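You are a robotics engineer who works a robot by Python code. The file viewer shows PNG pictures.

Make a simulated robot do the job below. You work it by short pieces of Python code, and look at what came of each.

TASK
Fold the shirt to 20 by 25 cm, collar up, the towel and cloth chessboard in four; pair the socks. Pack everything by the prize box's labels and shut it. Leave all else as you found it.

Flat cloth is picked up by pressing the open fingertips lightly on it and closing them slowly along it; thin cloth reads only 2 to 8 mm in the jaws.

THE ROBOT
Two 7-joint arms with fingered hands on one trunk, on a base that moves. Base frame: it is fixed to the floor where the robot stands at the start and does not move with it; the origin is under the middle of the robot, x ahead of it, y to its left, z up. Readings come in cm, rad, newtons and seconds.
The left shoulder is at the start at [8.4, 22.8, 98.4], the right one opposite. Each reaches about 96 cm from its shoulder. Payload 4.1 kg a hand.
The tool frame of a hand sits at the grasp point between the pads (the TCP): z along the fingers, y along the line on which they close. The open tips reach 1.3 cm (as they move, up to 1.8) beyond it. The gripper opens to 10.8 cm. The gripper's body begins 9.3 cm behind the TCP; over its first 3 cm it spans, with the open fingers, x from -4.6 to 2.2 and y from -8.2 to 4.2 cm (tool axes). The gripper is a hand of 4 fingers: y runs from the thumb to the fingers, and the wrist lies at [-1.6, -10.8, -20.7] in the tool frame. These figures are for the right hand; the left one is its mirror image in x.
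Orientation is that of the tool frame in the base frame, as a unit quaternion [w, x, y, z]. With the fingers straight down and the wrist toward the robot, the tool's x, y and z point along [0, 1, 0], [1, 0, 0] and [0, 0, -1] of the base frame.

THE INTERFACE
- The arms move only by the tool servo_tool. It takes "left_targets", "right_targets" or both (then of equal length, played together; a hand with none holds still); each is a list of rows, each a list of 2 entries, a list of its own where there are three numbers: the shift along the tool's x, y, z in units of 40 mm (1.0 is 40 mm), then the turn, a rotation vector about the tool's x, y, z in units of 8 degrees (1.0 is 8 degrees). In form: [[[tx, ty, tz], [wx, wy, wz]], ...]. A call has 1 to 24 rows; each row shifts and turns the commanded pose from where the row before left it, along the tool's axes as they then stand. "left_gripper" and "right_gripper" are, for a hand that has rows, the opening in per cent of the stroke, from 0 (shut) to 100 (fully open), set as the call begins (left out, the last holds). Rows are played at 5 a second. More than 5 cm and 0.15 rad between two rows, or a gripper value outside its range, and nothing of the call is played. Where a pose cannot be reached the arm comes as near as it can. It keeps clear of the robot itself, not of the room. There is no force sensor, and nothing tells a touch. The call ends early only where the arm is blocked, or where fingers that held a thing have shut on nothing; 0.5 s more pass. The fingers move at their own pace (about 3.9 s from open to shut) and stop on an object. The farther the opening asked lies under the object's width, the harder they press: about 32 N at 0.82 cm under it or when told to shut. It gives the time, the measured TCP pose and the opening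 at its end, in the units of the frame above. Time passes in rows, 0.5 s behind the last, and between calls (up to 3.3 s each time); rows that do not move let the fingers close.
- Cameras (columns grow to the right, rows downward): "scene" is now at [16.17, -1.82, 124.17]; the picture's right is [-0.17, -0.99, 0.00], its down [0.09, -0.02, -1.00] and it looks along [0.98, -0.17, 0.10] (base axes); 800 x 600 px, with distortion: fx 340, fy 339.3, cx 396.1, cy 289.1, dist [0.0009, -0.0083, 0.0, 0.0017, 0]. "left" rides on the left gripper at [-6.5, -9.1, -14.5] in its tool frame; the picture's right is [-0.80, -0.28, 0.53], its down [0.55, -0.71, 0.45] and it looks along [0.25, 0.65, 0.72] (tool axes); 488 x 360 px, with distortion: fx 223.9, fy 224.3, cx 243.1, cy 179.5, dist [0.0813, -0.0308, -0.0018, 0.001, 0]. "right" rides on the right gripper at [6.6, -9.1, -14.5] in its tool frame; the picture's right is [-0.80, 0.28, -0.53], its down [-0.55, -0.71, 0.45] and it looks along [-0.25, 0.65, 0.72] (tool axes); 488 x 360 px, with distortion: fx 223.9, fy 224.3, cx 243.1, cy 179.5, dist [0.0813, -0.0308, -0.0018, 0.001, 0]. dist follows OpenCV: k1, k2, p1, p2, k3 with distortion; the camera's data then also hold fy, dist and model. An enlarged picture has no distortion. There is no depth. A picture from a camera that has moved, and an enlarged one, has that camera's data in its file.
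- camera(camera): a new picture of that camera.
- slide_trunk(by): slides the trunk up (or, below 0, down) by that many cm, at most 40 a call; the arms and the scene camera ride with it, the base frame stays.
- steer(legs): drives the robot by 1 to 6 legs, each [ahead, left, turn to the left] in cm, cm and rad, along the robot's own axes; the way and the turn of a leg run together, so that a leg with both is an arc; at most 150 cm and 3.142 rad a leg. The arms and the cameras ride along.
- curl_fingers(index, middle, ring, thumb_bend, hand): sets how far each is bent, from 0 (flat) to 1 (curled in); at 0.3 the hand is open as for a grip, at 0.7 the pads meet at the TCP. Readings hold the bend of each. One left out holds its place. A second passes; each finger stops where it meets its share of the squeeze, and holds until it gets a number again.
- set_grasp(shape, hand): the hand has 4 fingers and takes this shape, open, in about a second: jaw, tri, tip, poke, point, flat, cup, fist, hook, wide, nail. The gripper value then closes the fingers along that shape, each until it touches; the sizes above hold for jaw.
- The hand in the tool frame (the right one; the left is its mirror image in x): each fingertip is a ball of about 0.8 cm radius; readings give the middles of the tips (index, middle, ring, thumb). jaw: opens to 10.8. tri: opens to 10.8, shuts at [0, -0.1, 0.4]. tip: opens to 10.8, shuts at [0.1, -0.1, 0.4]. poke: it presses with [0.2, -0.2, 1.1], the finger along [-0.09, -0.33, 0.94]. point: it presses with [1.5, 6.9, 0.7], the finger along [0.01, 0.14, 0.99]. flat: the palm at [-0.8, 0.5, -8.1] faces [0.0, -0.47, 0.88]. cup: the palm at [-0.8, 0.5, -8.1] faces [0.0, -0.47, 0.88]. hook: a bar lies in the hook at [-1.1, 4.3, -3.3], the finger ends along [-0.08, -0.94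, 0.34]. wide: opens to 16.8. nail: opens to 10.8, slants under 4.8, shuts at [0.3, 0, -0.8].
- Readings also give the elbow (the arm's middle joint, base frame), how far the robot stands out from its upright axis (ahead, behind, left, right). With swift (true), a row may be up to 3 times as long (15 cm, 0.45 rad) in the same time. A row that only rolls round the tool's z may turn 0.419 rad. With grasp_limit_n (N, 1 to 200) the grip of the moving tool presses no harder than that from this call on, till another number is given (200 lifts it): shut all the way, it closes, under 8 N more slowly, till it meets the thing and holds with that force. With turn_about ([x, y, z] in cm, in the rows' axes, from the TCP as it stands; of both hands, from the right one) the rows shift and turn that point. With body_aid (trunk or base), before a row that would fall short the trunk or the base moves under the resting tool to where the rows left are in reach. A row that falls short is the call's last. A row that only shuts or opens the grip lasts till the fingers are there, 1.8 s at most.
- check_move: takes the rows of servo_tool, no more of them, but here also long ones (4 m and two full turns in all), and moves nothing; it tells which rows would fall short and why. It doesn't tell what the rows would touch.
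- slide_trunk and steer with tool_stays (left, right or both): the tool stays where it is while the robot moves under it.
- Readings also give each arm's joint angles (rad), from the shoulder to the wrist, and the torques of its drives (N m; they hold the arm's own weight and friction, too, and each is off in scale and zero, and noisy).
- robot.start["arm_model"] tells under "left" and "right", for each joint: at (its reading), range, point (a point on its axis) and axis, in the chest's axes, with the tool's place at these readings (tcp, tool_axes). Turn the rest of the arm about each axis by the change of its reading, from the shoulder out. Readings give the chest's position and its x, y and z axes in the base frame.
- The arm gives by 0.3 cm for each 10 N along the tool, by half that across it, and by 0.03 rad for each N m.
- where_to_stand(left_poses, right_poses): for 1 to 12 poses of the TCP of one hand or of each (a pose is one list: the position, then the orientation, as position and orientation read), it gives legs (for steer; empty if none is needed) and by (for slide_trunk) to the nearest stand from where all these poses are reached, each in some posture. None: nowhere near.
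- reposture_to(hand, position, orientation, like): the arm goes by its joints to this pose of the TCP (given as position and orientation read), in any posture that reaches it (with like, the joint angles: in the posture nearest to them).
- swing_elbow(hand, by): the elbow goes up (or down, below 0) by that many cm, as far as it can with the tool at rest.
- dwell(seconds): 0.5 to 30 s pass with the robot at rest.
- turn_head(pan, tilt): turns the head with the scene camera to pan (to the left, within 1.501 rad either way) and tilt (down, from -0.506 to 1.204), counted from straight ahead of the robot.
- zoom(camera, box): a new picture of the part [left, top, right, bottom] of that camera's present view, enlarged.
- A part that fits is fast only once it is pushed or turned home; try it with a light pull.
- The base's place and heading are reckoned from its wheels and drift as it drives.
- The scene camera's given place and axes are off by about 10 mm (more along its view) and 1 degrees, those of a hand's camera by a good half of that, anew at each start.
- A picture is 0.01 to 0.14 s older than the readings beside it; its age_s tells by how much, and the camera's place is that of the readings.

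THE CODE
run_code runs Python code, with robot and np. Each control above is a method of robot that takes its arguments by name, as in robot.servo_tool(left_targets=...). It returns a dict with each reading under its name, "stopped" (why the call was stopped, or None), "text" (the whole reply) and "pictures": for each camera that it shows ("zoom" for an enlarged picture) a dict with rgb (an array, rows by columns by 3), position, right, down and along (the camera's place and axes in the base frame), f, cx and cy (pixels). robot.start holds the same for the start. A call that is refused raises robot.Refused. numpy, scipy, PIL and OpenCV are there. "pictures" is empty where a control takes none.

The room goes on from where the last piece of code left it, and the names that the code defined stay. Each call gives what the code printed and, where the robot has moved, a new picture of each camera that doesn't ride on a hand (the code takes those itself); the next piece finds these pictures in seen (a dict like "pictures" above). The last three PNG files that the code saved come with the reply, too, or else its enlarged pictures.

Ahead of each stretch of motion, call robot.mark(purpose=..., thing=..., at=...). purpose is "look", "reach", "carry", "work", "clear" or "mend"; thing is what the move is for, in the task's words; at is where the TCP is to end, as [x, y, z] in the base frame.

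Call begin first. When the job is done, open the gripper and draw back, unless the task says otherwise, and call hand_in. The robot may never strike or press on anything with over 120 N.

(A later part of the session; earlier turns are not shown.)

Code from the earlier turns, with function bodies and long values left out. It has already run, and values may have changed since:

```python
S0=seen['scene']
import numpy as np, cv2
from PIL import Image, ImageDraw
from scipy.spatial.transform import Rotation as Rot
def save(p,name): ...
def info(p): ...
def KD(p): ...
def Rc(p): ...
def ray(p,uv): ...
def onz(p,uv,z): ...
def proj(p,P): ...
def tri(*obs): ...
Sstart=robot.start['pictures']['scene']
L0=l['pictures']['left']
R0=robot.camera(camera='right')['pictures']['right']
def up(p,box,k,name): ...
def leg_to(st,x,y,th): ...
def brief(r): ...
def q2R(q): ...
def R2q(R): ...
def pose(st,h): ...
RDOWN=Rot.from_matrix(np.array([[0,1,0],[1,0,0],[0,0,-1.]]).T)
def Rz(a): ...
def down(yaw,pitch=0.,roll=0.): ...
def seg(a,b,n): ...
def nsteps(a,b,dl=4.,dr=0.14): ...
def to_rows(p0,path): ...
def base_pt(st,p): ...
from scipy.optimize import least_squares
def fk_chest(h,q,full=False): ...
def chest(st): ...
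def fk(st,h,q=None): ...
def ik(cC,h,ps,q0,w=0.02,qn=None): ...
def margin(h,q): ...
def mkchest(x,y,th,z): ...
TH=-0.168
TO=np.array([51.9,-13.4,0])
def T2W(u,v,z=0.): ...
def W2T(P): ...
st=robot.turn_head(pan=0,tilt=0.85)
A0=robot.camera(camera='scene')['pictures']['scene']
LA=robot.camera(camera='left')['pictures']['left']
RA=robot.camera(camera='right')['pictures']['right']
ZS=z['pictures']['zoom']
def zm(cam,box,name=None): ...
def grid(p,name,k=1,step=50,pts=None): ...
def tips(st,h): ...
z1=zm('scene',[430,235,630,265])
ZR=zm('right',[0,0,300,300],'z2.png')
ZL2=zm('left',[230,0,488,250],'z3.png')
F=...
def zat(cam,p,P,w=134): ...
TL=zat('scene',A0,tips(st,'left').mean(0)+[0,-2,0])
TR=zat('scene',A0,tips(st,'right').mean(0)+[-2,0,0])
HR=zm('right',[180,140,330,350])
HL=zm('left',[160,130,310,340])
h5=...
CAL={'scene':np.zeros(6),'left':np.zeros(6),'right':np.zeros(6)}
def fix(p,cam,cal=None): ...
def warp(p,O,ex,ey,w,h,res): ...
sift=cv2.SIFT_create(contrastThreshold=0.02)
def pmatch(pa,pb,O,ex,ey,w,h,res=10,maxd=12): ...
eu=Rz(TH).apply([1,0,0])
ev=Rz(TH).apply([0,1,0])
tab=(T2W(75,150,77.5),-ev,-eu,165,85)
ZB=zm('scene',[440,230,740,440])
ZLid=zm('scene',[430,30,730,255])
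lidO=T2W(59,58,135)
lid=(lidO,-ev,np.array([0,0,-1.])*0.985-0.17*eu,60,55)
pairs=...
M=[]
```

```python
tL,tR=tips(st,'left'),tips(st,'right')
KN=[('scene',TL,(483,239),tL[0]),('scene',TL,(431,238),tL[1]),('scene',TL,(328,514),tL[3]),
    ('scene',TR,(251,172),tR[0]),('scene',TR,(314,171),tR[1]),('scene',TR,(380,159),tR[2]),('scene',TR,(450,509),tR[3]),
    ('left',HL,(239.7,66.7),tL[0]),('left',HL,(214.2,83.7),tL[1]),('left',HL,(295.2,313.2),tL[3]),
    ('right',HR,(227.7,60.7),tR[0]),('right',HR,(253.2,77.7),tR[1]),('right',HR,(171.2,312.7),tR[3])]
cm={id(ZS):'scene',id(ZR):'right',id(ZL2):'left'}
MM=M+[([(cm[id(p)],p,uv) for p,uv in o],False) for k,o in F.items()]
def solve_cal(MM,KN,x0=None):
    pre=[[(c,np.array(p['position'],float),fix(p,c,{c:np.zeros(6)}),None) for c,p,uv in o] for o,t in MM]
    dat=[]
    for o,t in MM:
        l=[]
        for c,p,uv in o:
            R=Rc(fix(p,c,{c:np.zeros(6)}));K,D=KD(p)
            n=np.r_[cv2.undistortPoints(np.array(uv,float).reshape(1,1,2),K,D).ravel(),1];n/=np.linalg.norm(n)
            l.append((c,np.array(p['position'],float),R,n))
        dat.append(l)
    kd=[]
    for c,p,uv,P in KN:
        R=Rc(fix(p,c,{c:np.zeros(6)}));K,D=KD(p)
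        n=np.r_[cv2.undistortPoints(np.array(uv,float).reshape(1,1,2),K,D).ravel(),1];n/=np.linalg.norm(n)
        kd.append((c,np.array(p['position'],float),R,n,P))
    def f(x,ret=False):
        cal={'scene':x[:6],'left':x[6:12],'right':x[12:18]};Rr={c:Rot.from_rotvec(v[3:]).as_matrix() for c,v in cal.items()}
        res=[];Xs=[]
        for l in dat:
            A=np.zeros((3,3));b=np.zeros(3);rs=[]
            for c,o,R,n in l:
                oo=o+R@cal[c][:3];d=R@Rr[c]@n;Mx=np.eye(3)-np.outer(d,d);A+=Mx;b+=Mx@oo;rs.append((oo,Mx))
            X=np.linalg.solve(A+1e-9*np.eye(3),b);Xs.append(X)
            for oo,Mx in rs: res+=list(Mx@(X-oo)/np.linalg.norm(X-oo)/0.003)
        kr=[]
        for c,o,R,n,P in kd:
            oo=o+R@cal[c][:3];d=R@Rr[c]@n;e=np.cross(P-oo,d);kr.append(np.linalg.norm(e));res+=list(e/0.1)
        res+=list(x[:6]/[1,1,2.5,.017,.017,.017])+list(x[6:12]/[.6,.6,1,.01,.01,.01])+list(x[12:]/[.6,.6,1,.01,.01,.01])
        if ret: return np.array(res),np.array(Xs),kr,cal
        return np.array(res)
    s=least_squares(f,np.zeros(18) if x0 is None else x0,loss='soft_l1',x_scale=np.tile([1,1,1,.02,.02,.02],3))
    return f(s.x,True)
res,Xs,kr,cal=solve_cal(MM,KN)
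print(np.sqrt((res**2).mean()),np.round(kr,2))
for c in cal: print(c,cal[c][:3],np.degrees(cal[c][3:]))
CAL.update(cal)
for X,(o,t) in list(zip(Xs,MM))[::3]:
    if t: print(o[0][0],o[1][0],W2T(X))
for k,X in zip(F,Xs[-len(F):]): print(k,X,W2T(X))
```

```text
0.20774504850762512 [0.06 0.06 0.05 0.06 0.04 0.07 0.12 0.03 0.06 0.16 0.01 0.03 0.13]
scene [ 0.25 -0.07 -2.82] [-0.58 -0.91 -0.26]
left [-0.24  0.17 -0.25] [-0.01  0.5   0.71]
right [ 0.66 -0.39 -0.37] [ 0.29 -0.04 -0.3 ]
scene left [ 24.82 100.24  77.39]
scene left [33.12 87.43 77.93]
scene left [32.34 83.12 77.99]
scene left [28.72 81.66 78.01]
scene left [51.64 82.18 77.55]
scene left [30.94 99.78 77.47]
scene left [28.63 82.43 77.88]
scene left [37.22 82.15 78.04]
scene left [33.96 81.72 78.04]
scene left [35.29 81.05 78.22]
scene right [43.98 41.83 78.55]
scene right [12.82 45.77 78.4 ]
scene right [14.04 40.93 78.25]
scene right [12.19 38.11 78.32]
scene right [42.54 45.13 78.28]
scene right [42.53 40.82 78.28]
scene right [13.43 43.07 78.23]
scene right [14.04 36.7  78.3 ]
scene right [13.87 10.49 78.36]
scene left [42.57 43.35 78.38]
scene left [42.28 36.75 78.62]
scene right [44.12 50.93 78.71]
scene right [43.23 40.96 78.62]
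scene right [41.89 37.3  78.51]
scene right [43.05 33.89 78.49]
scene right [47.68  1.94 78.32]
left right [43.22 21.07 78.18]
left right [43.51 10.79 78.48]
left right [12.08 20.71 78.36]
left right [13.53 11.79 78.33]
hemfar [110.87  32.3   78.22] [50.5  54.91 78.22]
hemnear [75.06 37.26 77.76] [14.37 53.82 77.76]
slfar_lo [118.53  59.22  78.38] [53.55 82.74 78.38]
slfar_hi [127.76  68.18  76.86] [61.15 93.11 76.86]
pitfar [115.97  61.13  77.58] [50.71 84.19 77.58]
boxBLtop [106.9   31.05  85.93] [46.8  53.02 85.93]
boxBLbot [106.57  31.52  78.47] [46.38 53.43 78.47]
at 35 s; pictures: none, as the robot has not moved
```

```python
h6=r'''
from PIL import ImageFont
try: FONT=ImageFont.load_default(size=13)
except Exception: FONT=None
def T2W(u,v,z=0.): return TO+Rz(TH).apply([u,v,z])
def W2T(P): return Rz(-TH).apply(np.array(P,float)-TO)
def shot(cam): return fix(robot.camera(camera=cam)['pictures'][cam],cam)
def zm(cam,box,name=None):
    p=fix(robot.zoom(camera=cam,box=[int(x) for x in box])['pictures']['zoom'],cam)
    if name: save(p,name)
    return p
def zat(cam,p,P,w=134,name=None):
    u,v=proj(p,P);H,W=p['rgb'].shape[:2];h=w*H/W
    x0=np.clip(u-w/2,0,W-w);y0=np.clip(v-h/2,0,H-h)
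    return zm(cam,[x0,y0,x0+w,y0+h],name)
def tips(st,h):
    p,R=pose(st,h);return p+R.apply(np.array(st[h+'_fingertips']))
def pt(p,uv,z): return W2T(onz(p,uv,z))
def ortho(u0,u1,v0,v1,z=77.8,res=12,name='o.png',pics=None,cam='scene',tile=200,step=5,marks=()):
    eu=Rz(TH).apply([1,0,0]);ev=Rz(TH).apply([0,1,0])
    if pics is None:
        p=shot(cam);pics=[p];H,W=p['rgb'].shape[:2]
        c=proj(p,[T2W(u,v,z) for u in(u0,u1) for v in(v0,v1)])
        x0,y0=np.maximum(c.min(0),0);x1,y1=np.minimum(c.max(0),[W,H]);th_=tile*H/W
        nx=max(1,int(np.ceil((x1-x0)/(tile*.95))));ny=max(1,int(np.ceil((y1-y0)/(th_*.95))))
        for i in range(nx):
            for j in range(ny):
                cx=x0+(x1-x0)*(i+.5)/nx;cy=y0+(y1-y0)*(j+.5)/ny
                a=np.clip(cx-tile/2,0,W-tile);b=np.clip(cy-th_/2,0,H-th_)
                pics.append(zm(cam,[a,b,a+tile,b+th_]))
    out=None
    for p in pics:
        im,ok=warp(p,T2W(u1,v1,z),-ev,-eu,v1-v0,u1-u0,res)
        if out is None: out=im
        else: out[ok]=im[ok]
    raw=out.copy();im=Image.fromarray(out).convert('RGBA');ov=Image.new('RGBA',im.size,(0,0,0,0));d=ImageDraw.Draw(ov)
    if step:
        for u in np.arange(np.ceil(u0/step)*step,u1+.01,step):
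            y=(u1-u)*res;d.line([0,y,im.width,y],fill=(0,255,255,70));d.text((2,y-14),'%g'%u,fill=(255,60,0,255),font=FONT)
        for v in np.arange(np.ceil(v0/step)*step,v1+.01,step):
            x=(v1-v)*res;d.line([x,0,x,im.height],fill=(0,255,255,70));d.text((x+2,im.height-16),'%g'%v,fill=(255,60,0,255),font=FONT)
    for m in marks:
        x,y=(v1-m[1])*res,(u1-m[0])*res;d.ellipse([x-4,y-4,x+4,y+4],outline=(0,255,0,255),width=2)
    if name: Image.alpha_composite(im,ov).convert('RGB').save(name)
    return dict(rgb=raw,u1=u1,v1=v1,res=res,pics=pics)
'''
open('helpers.py','a').write(h6);exec(h6)
A=fix(A0,'scene');ZBf=fix(ZB,'scene')
FRc=onz(ZBf,(762,532),77.5);FLc=onz(A,(0,480.5),77.5);print(FRc,FLc)
d=FLc-FRc;print('edge angle',np.arctan2(-d[0],d[1]))
b1=onz(A,(134,243),77.5);b2=onz(A,(445,225),77.5);d=b1-b2;print('back edge',b1,b2,np.arctan2(-d[0],d[1]))
TH=float(np.arctan2(-(FLc-FRc)[0],(FLc-FRc)[1]));TO=np.array([FRc[0],FRc[1],0])
O=ortho(-5,75,-5,150,res=10,tile=300,name='o.png')
```

```text
[ 51.79 -14.05  77.5 ] [ 73.09 133.49  77.5 ]
edge angle -0.14340634815791445
back edge [142.86 125.38  77.5 ] [128.12  23.65  77.5 ] -0.1438892692516471
at 35 s; pictures: o.png
```

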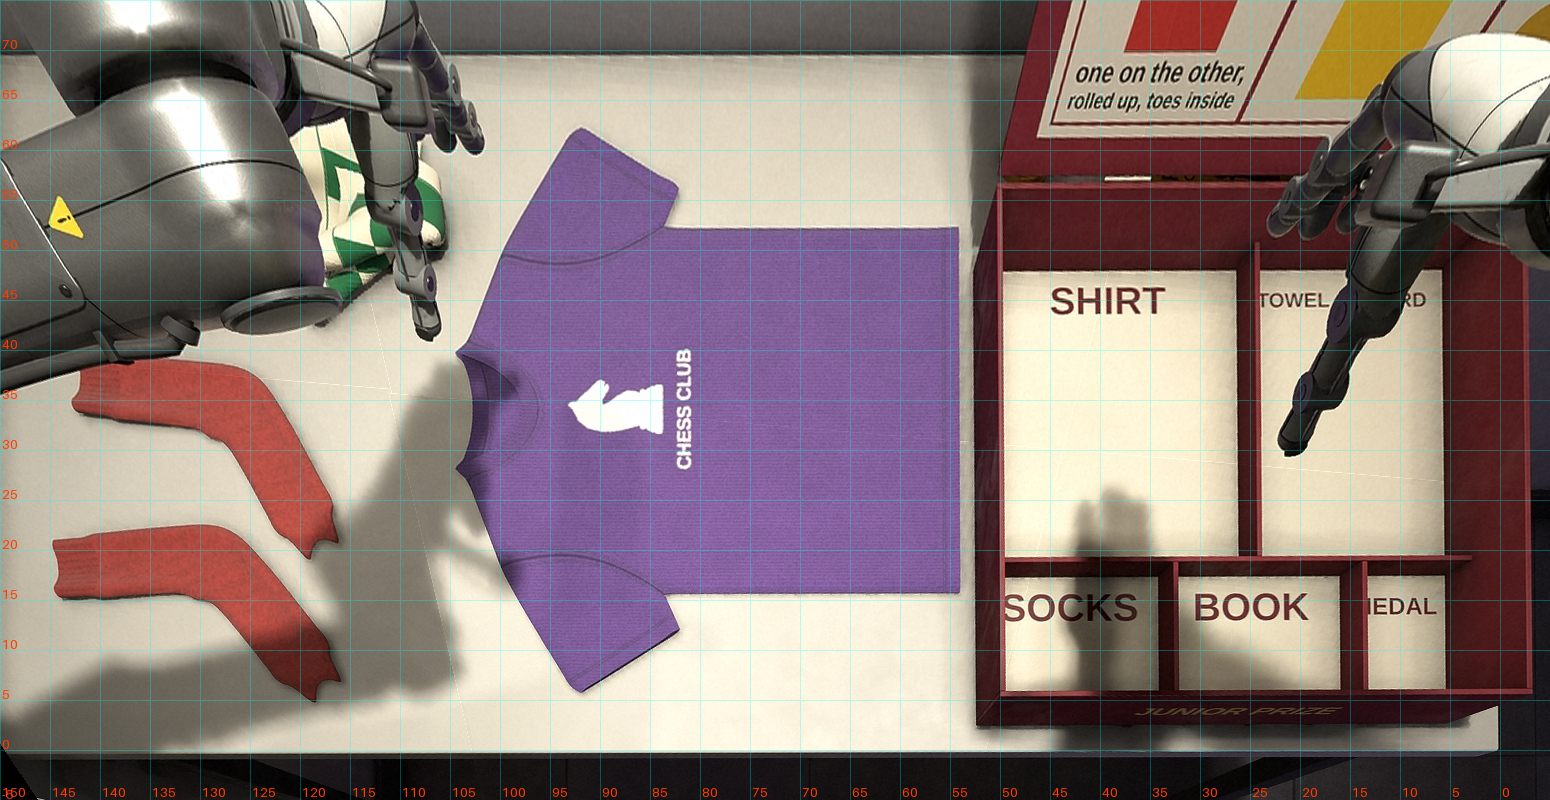

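```python
h7=r'''
from scipy.interpolate import PchipInterpolator
def P(u,v,z,yaw=0.,pitch=0.,roll=0.):
    return (T2W(u,v,z),down(TH+np.radians(yaw),np.radians(pitch),np.radians(roll)))
def unP(ps):
    M=Rz(-TH)*ps[1]*RDOWN.inv();y,p,r=M.as_euler('ZYX')
    return np.r_[W2T(ps[0]),np.degrees([y,-p,r])]
def now(h): return unP(pose(st,h))
def plan(W,speed=3.6,rspeed=0.12,nmin=1,ease=True):
    """W: {hand:[waypoints (u,v,z,yaw,pitch,roll)]}, first = start; returns {hand:[poses]} for the rows"""
    hs=list(W);A={h:np.array([list(w)+[0]*(6-len(w)) for w in W[h]],float) for h in hs}
    m=len(A[hs[0]]);dur=np.zeros(m-1)
    for h in hs:
        for i in range(m-1):
            a,b=P(*A[h][i]),P(*A[h][i+1])
            dur[i]=max(dur[i],np.linalg.norm(a[0]-b[0])/speed,(a[1].inv()*b[1]).magnitude()/rspeed,1e-3)
    t=np.r_[0,np.cumsum(dur)];sp={h:PchipInterpolator(t,A[h]) for h in hs}
    tt=np.linspace(0,t[-1],200);c=np.zeros(199)
    for h in hs:
        ps=[P(*x) for x in sp[h](tt)]
        c=np.maximum(c,[max(np.linalg.norm(a[0]-b[0])/speed,(a[1].inv()*b[1]).magnitude()/rspeed) for a,b in zip(ps,ps[1:])])
    s=np.r_[0,np.cumsum(c+1e-9)];n=max(nmin,int(np.ceil(s[-1]+(0.9 if ease and s[-1]>2 else -1e-3))))
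    w=np.ones(n)
    if ease and n>2: w[0]=w[-1]=0.55
    k=np.cumsum(w)/w.sum()*s[-1];ts=np.interp(k,s,tt)
    return {h:[P(*x) for x in sp[h](ts)] for h in hs}
CMD={}
def start_of(h): return CMD.get(h) or pose(st,h)
def cur(h): return unP(start_of(h))
def chk(paths):
    kw={}
    for h,p in paths.items():
        q=p
        if len(q)>24: q=[p[int(round(i))] for i in np.linspace(0,len(p)-1,25)[1:]]
        kw[h+'_targets']=to_rows(start_of(h),q)
    t=robot.check_move(**kw)['text'];ok=t.startswith('every row')
    return ok,' | '.join(l for l in t.split('\n') if 'fingertips' not in l)
def show():
    print('t',st['time_s'],'stopped',st['stopped'],'base',W2T(list(st['robot x, y, heading'][:2])+[0])[:2],round(st['robot x, y, heading'][2]-TH,3),'chest',st['chest position'][2])
    for h in('left','right'):
        print(' ',h,now(h),'err',(now(h)-cur(h))[:3],'w',st[h+'_width'],'elbow',W2T(st[h+'_elbow']).round(0),'q',np.array(st[h+'_joint angles']))
def play(paths,lg=None,rg=None,check=True,quiet=False,**kw0):
    global st
    if check:
        ok,t=chk(paths)
        if not ok: raise RuntimeError('NOT MOVED: '+t)
    n=len(next(iter(paths.values())));i=0
    while i<n:
        m=n-i if n-i<=24 else int(np.ceil((n-i)/np.ceil((n-i)/24)))
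        kw=dict(kw0)
        for h,p in paths.items():
            kw[h+'_targets']=to_rows(start_of(h),p[i:i+m])
        if i==0:
            if lg is not None: kw['left_gripper']=lg
            if rg is not None: kw['right_gripper']=rg
        st=robot.servo_tool(**kw)
        for h,p in paths.items(): CMD[h]=p[i+m-1]
        i+=m
        bad=st['stopped'] or any(np.linalg.norm(pose(st,h)[0]-CMD[h][0])>2.0 for h in paths)
        if bad:
            show();print(st['text'][:600]);CMD.clear();raise RuntimeError('stopped or off the path')
    if not quiet: show()
    return st
def mk(L=None,R=None,**k):
    W={}
    if L: W['left']=[cur('left')]+list(L)
    if R: W['right']=[cur('right')]+list(R)
    return plan(W,**k)
def go(L=None,R=None,lg=None,rg=None,speed=3.6,rspeed=0.12,nmin=1,ease=True,hold=0,**kw):
    p=mk(L,R,speed=speed,rspeed=rspeed,nmin=nmin,ease=ease)
    for h in p: p[h]+=[p[h][-1]]*hold
    return play(p,lg,rg,**kw)
def mark(purpose,thing,w): robot.mark(purpose=purpose,thing=thing,at=[round(float(x),1) for x in T2W(*w[:3])])
def tipsT(h): return np.array([W2T(x) for x in tips(st,h)])
'''
open('helpers.py','a').write(h7);exec(h7)
show()
p=mk(L=[(36,97,95),(44,98.5,81.5)],R=[(32,59,98),(44,59.5,81.5)]);print(len(p['left']),chk(p))
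p=mk(L=[(36,97,95),(44,98.5,79),(44,100,100),(46,103,120),(30,103,100,0,15),(9,103,81,0,30)],R=[(32,59,98),(44,59.5,79),(44,61,100),(46,64,120),(30,64,100,0,15),(9,64,81,0,30)]);print(len(p['left']),chk(p))
for nm,uv in dict(TLc=(86,64),TRc=(697,43),BL=(43,589)).items():
    d=ray(fix(ZLid,'scene'),uv)[0];o=fix(ZLid,'scene')['position']
    o_,d_=W2T(o),Rz(-TH).apply(d);vv=5.0 if nm=='TRc' else 52.3
    print(nm,o_+d_*(vv-o_[1])/d_[1])
for nm,uv in dict(FLtop=(128,509),FRtop=(753,460),BLtop=(17,79)).items():
    print(nm,[pt(ZBf,uv,z) for z in (85.5,86,86.5)])
```

```text
t 35.3 stopped None base [-32.36  72.63] -0.088 chest 129.68
  left [ 26.68  93.16 104.03  -5.68  -0.11   0.23] err [0. 0. 0.] w 10.77 elbow [ -0. 126. 120.] q [ 0.69  1.16 -0.84  2.35  0.66 -1.42  1.25]
  right [ 15.04  43.1  110.34  -5.27  -0.09   0.07] err [0. 0. 0.] w 10.79 elbow [-11.  14. 140.] q [ 1.44  1.47 -1.35  2.3  -2.05  1.17 -1.84]
15 (True, 'every row is in reach')
42 (True, 'every row is in reach')
TLc [ 57.94  52.3  130.82]
TRc [ 57.53   5.   130.93]
BL [49.59 52.3  85.29]
FLtop [array([ 3.11, 52.16, 85.5 ]), array([ 2.93, 52.31, 86.  ]), array([ 2.76, 52.45, 86.5 ])]
FRtop [array([ 2.94,  4.66, 85.5 ]), array([ 2.77,  5.17, 86.  ]), array([ 2.59,  5.68, 86.5 ])]
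BLtop [array([48.7 , 52.34, 85.5 ]), array([48.18, 52.48, 86.  ]), array([47.66, 52.63, 86.5 ])]
at 35 s; pictures: scene
```

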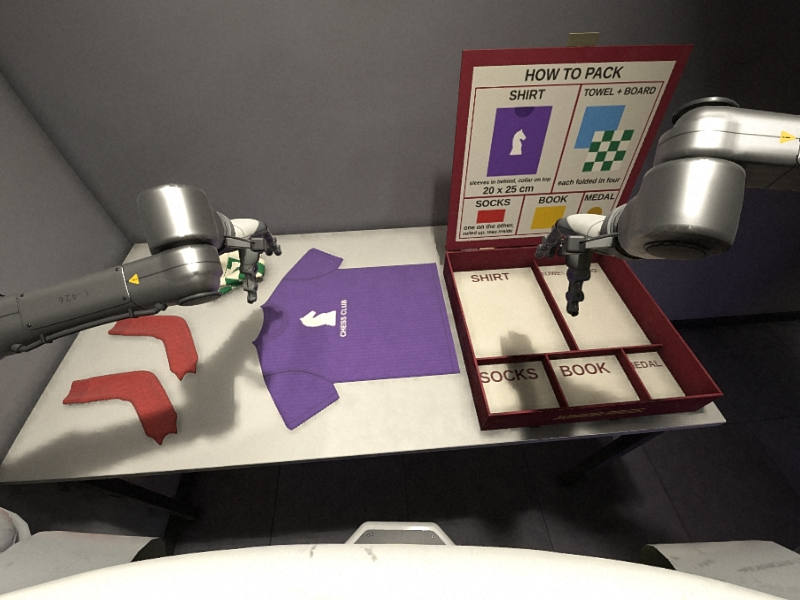

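```python
mark('reach','shirt',(44,98.5,79))
go(L=[(36,97,95),(44,98.5,81.5)],R=[(32,59,98),(44,59.8,81.5)],lg=42,rg=42)
print(st['left_fingertips'],st['right_fingertips'],st['left_bend'],st['right_bend'])
print(st['left_joint torques'],st['right_joint torques'])
def hands(name='h.png',k=2):
    global HLp,HRp
    HLp,HRp=shot('left'),shot('right')
    im=Image.fromarray(np.hstack([HLp['rgb'],HRp['rgb']]));im.resize((im.width*k,im.height*k),Image.BICUBIC).save(name)
hands()
```

```text
t 39.5 stopped None base [-32.36  72.63] -0.088 chest 129.71
  left [44.01 98.44 81.5  -0.22 -0.    0.  ] err [ 0.01 -0.06  0.  ] w 4.58 elbow [  3. 116. 109.] q [ 0.67  0.78 -0.98  1.38  0.48 -0.87  1.01]
  right [44.02 59.87 81.48 -0.22  0.01 -0.16] err [ 0.02  0.07 -0.02] w 4.58 elbow [ 10.  40. 118.] q [ 1.2   0.41 -1.46  0.84 -2.21  0.7  -2.21]
[[-0.76, 2.96, 0.51], [1.02, 3.02, 0.49], [2.69, 3.06, 0.04], [0.38, -3.12, 0.34]] [[0.83, 3.09, 0.36], [-1.01, 3.01, 0.46], [-2.71, 3.14, 0.01], [-0.36, -3.01, 0.28]] [0.53, 0.53, 0.53, 0.52] [0.53, 0.53, 0.53, 0.53]
[21.93, 9.39, 6.06, 5.13, -1.22, 0.53, -0.11] [26.35, 6.09, 7.13, -0.02, 0.5, -0.87, 0.2]
at 40 s; pictures: scene, h.png
```

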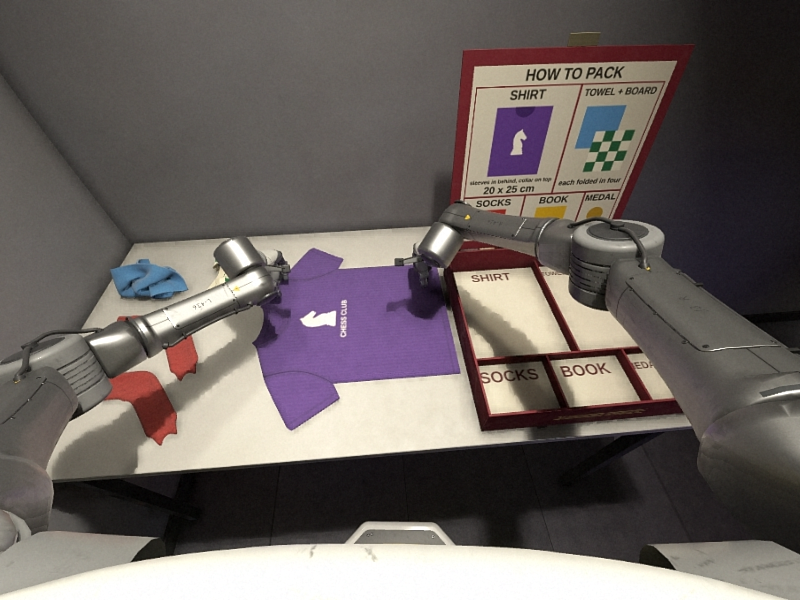

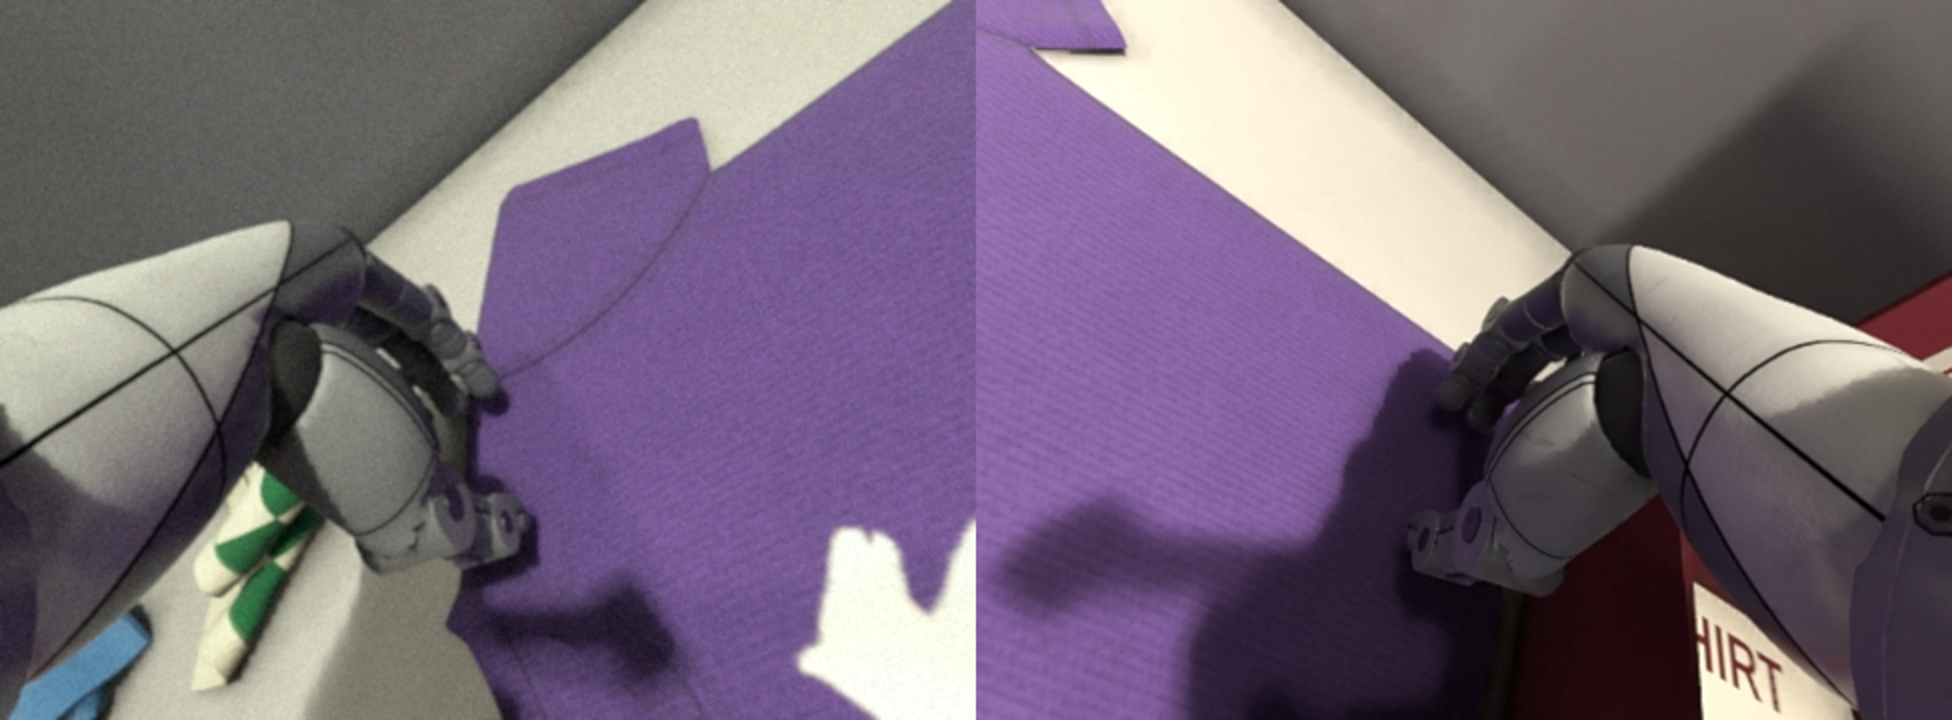

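```python
ZSf=fix(ZS,'scene')
for nm,o in dict(pit=[(HLp,(355,86.5)),(HRp,(26.5,23)),(ZSf,(397,126))],sl=[(HLp,(347.5,59)),(HRp,(75,24.5)),(ZSf,(411,98))]).items():
    X,r_=tri(*o);print(nm,W2T(X),r_, W2T(tri(*o[:2])[0]))
S=shot('scene');ZSn=zm('scene',[200,225,480,435])
for nm,pa,pb in (('L',ZSf,HLp),):
    m=pmatch(pa,pb,T2W(60,110,77.8),-Rz(TH).apply([0,1,0]),-Rz(TH).apply([1,0,0]),50,45,res=14)
    for a,b in m[:12]: print(W2T(tri((pa,a),(pb,b))[0]))
# table back edge height from hand cameras
for p,uvs in ((HLp,[(322,0),(185,122)]),(HRp,[(151,0),(297,125)])):
    print([pt(p,uv,77.5) for uv in uvs])
```

```text
pit [52.52 83.57 77.79] [0.03 0.2  0.22] [52.59 83.58 77.87]
sl [56.11 82.04 78.08] [0.09 0.06 0.12] [56.15 81.98 78.1 ]
[ 40.03 104.46  77.37]
[ 40.03 104.46  77.37]
[34.41 92.77 78.02]
[36.94 89.59 78.02]
[36.6  89.34 78.03]
[52.8  83.55 78.02]
[55.36 83.5  78.38]
[55.58 83.4  78.18]
[55.58 83.4  78.18]
[53.29 81.62 78.  ]
[53.29 81.62 78.  ]
[array([70.46, 76.93, 77.5 ]), array([ 70.16, 103.89,  77.5 ])]
[array([70.41, 82.17, 77.5 ]), array([70.64, 54.01, 77.5 ])]
at 40 s; pictures: 084_zoom.png
```

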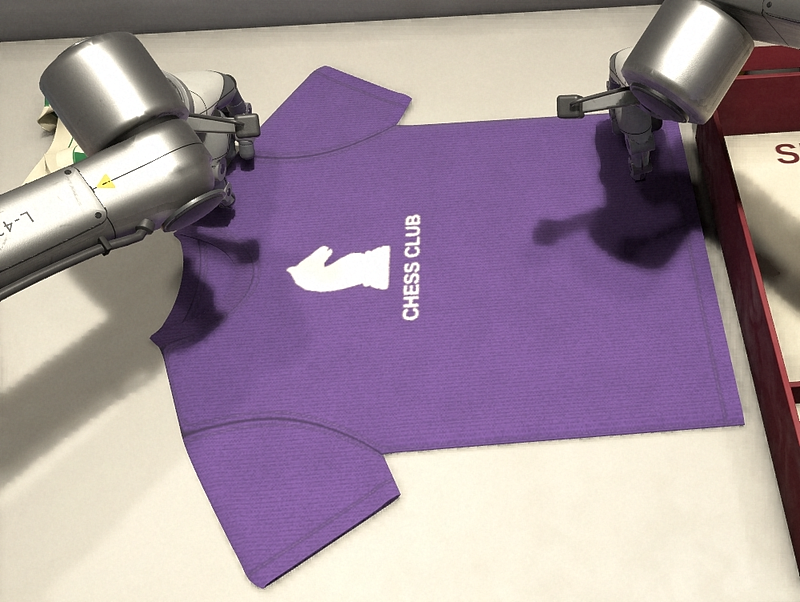

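```python
def det(hs=('left','right')):
    for h in hs: print('  ',h,'tips',np.array(st[h+'_fingertips']).tolist(),'bend',st[h+'_bend'],'tq',st[h+'_joint torques'],'tipz',tipsT(h)[:,2])
go(L=[(44,98.5,78.9)],R=[(44,59.8,78.9)],speed=0.9);det()
```

```text
t 40.6 stopped None base [-32.36  72.63] -0.088 chest 129.74
  left [44.04 98.41 79.38 -0.29  0.5  -0.13] err [ 0.04 -0.09  0.48] w 4.62 elbow [  3. 115. 109.] q [ 0.67  0.75 -1.    1.31  0.46 -0.81  1.02]
  right [44.05 59.92 79.42 -0.22  0.26 -0.22] err [0.05 0.12 0.52] w 4.62 elbow [  9.  42. 117.] q [ 1.17  0.36 -1.46  0.75 -2.21  0.65 -2.25]
   left tips [[-0.76, 2.96, 0.51], [1.02, 3.02, 0.49], [2.69, 3.06, 0.04], [0.27, -3.03, 0.34]] bend [0.53, 0.53, 0.53, 0.52] tq [16.25, 6.43, 2.48, 3.71, -0.16, 0.18, -0.16] tipz [78.9  78.91 79.36 79.01]
   right tips [[0.79, 3.08, 0.42], [-1.01, 3.01, 0.46], [-2.71, 3.14, 0.01], [-0.31, -3.14, 0.31]] bend [0.53, 0.53, 0.53, 0.53] tq [19.82, 3.62, 4.19, 0.91, 0.68, -0.34, 0.22] tipz [79.01 78.98 79.43 79.1 ]
at 41 s; pictures: scene
```

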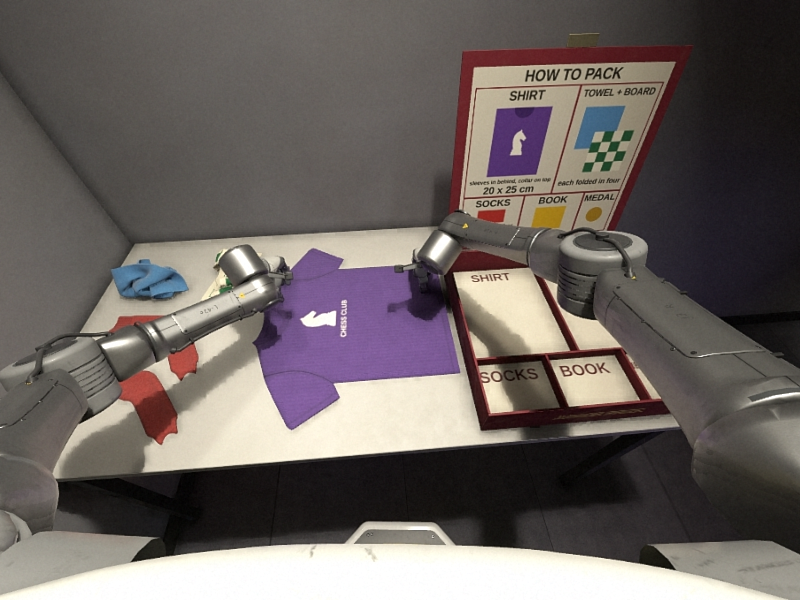

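```python
def hold(hs,n,lg=None,rg=None,**kw):
    return play({h:[start_of(h)]*n for h in hs},lg,rg,check=False,**kw)
hold(('left','right'),9,0,0);det();hands()
zm('scene',[200,225,480,435],'z.png');
```

```text
t 45.3 stopped None base [-32.36  72.63] -0.088 chest 129.71
  left [44.07 98.33 79.38 -0.29  0.25 -0.06] err [ 0.07 -0.17  0.48] w 0.0 elbow [  3. 115. 109.] q [ 0.67  0.75 -1.    1.31  0.47 -0.81  1.02]
  right [44.06 60.01 79.44 -0.22  0.16  0.01] err [0.06 0.21 0.54] w 0.0 elbow [  9.  42. 117.] q [ 1.17  0.36 -1.46  0.75 -2.2   0.65 -2.25]
   left tips [[-1.06, 0.2, 0.47], [1.25, 0.12, 0.33], [2.72, -0.04, 0.0], [-0.16, -1.01, 0.38]] bend [0.69, 0.71, 0.72, 0.7] tq [16.12, 9.09, 2.42, 3.34, -0.44, 0.07, -0.06] tipz [78.91 79.05 79.38 79.  ]
   right tips [[0.87, 0.35, 0.44], [-1.19, 0.4, 0.41], [-2.69, -0.06, 0.1], [-0.01, -1.14, 0.31]] bend [0.7, 0.71, 0.72, 0.68] tq [18.44, 4.46, 3.8, -0.77, 0.21, -0.1, 0.12] tipz [79.   79.03 79.34 79.13]
at 46 s; pictures: scene, h.png, z.png
```

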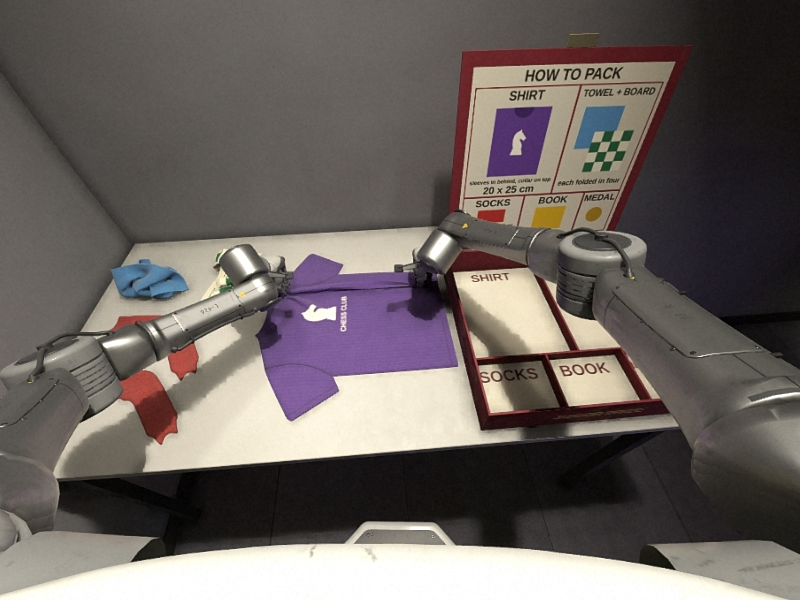

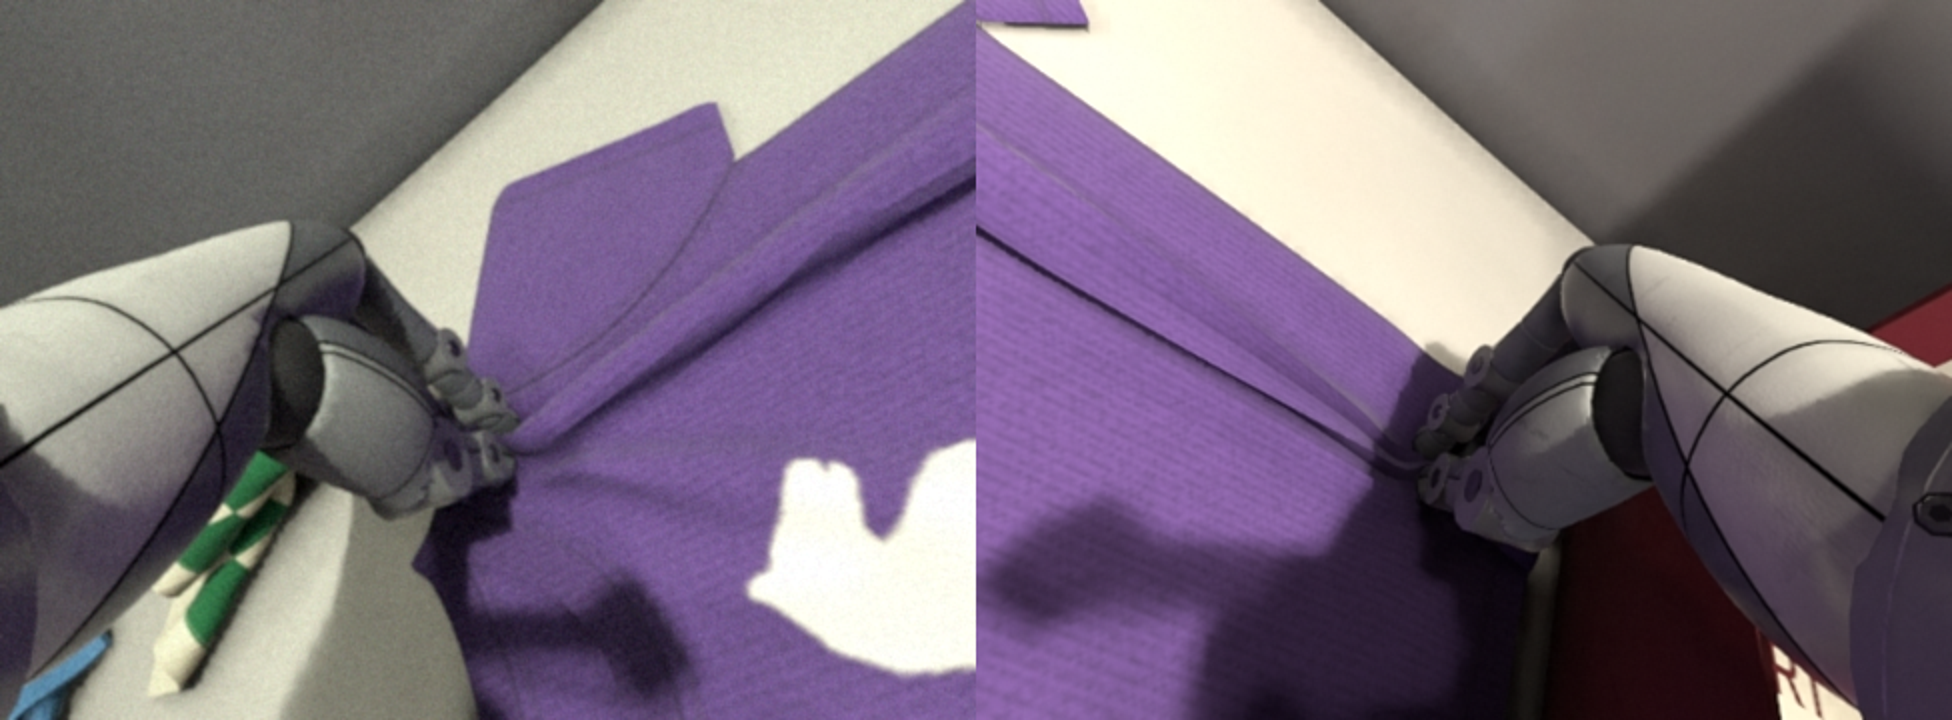

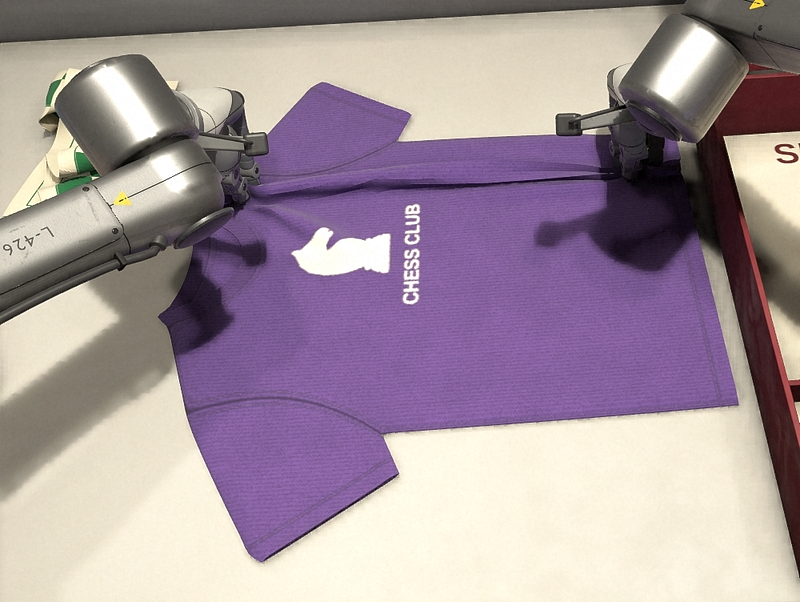

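```python
mark('work','shirt',(46,103.5,121))
go(L=[(44,98.8,83),(43.5,100.5,91)],R=[(44,60.1,83),(43.5,61.8,91)],speed=2.2);det();hands()
zm('scene',[200,205,480,415],'z.png');
```

```text
t 48.3 stopped None base [-32.36  72.63] -0.088 chest 129.64
  left [ 43.59 100.39  90.99  -0.3    0.16   0.01] err [ 0.09 -0.11 -0.01] w 0.0 elbow [  3. 120. 115.] q [ 0.73  0.94 -0.94  1.6   0.62 -1.01  1.  ]
  right [43.55 61.89 90.99 -0.29  0.1  -0.24] err [ 0.05  0.09 -0.01] w 0.0 elbow [ 11.  38. 124.] q [ 1.33  0.51 -1.45  1.07 -2.17  0.87 -2.13]
   left tips [[-1.01, 0.4, 0.47], [1.25, 0.12, 0.33], [2.72, -0.04, 0.0], [-0.13, -0.94, 0.33]] bend [0.68, 0.71, 0.72, 0.7] tq [21.59, 11.13, 7.06, 3.93, -1.31, 0.45, -0.11] tipz [90.52 90.66 90.99 90.66]
   right tips [[0.87, 0.35, 0.44], [-1.34, 0.44, 0.47], [-2.69, -0.06, 0.1], [-0.01, -1.14, 0.31]] bend [0.7, 0.71, 0.72, 0.68] tq [27.09, 6.72, 8.57, -0.13, 0.44, -0.62, 0.21] tipz [90.55 90.53 90.9  90.68]
at 49 s; pictures: scene, h.png, z.png
```

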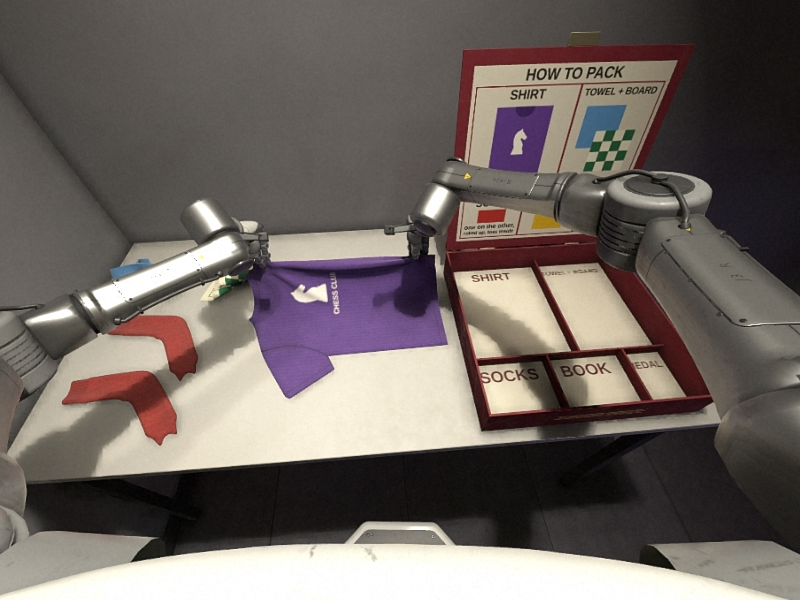

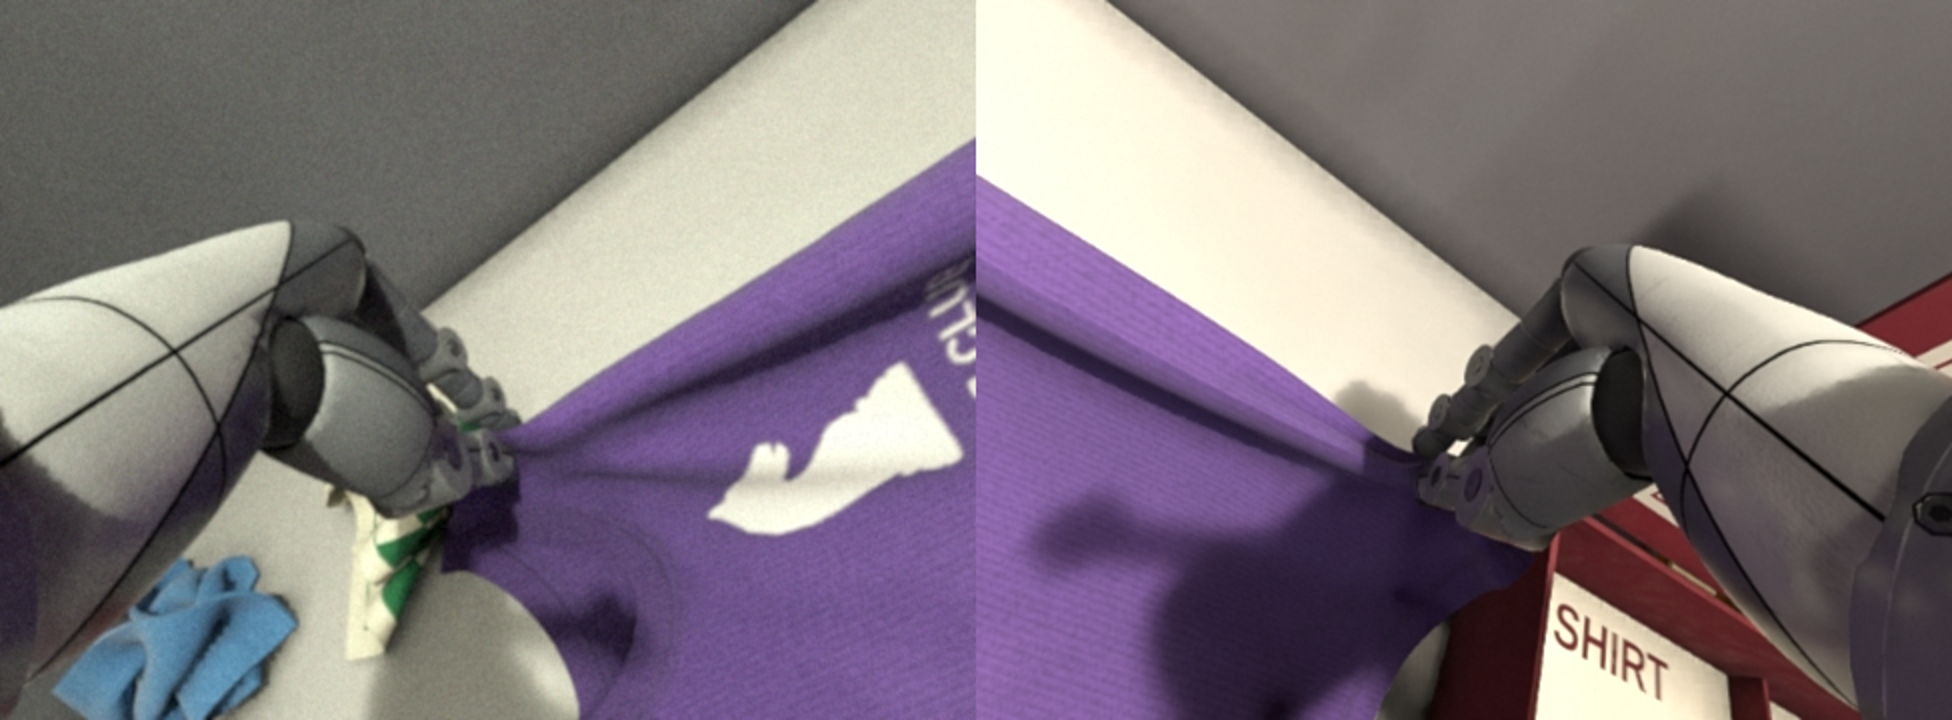

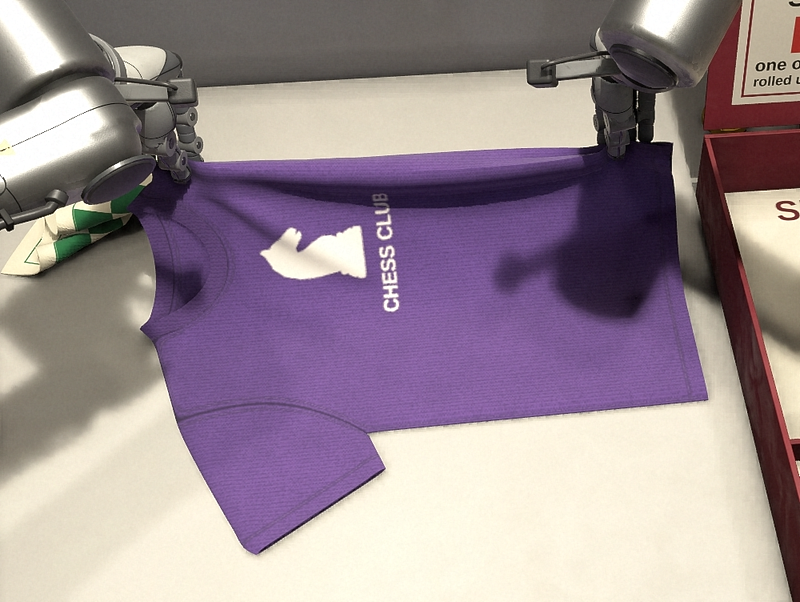

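```python
go(L=[(44,102,105),(46,102.3,119.5)],R=[(44,63.1,105),(46,63.3,119.5)],speed=3.0);hands()
zm('scene',[150,100,510,370],'z.png');
```

```text
t 52.1 stopped None base [-32.36  72.63] -0.088 chest 129.68
  left [ 46.03 102.2  119.52  -0.3   -0.     0.  ] err [ 0.03 -0.1   0.02] w 0.0 elbow [  7. 121. 129.] q [ 1.13  1.13 -0.8   1.67  1.06 -1.38  0.82]
  right [ 45.99  63.29 119.48  -0.22   0.01  -0.16] err [-0.01 -0.01 -0.02] w 0.0 elbow [ 11.  38. 139.] q [ 1.67  0.61 -1.28  1.05 -1.86  1.2  -2.38]
at 53 s; pictures: scene, h.png, z.png
```

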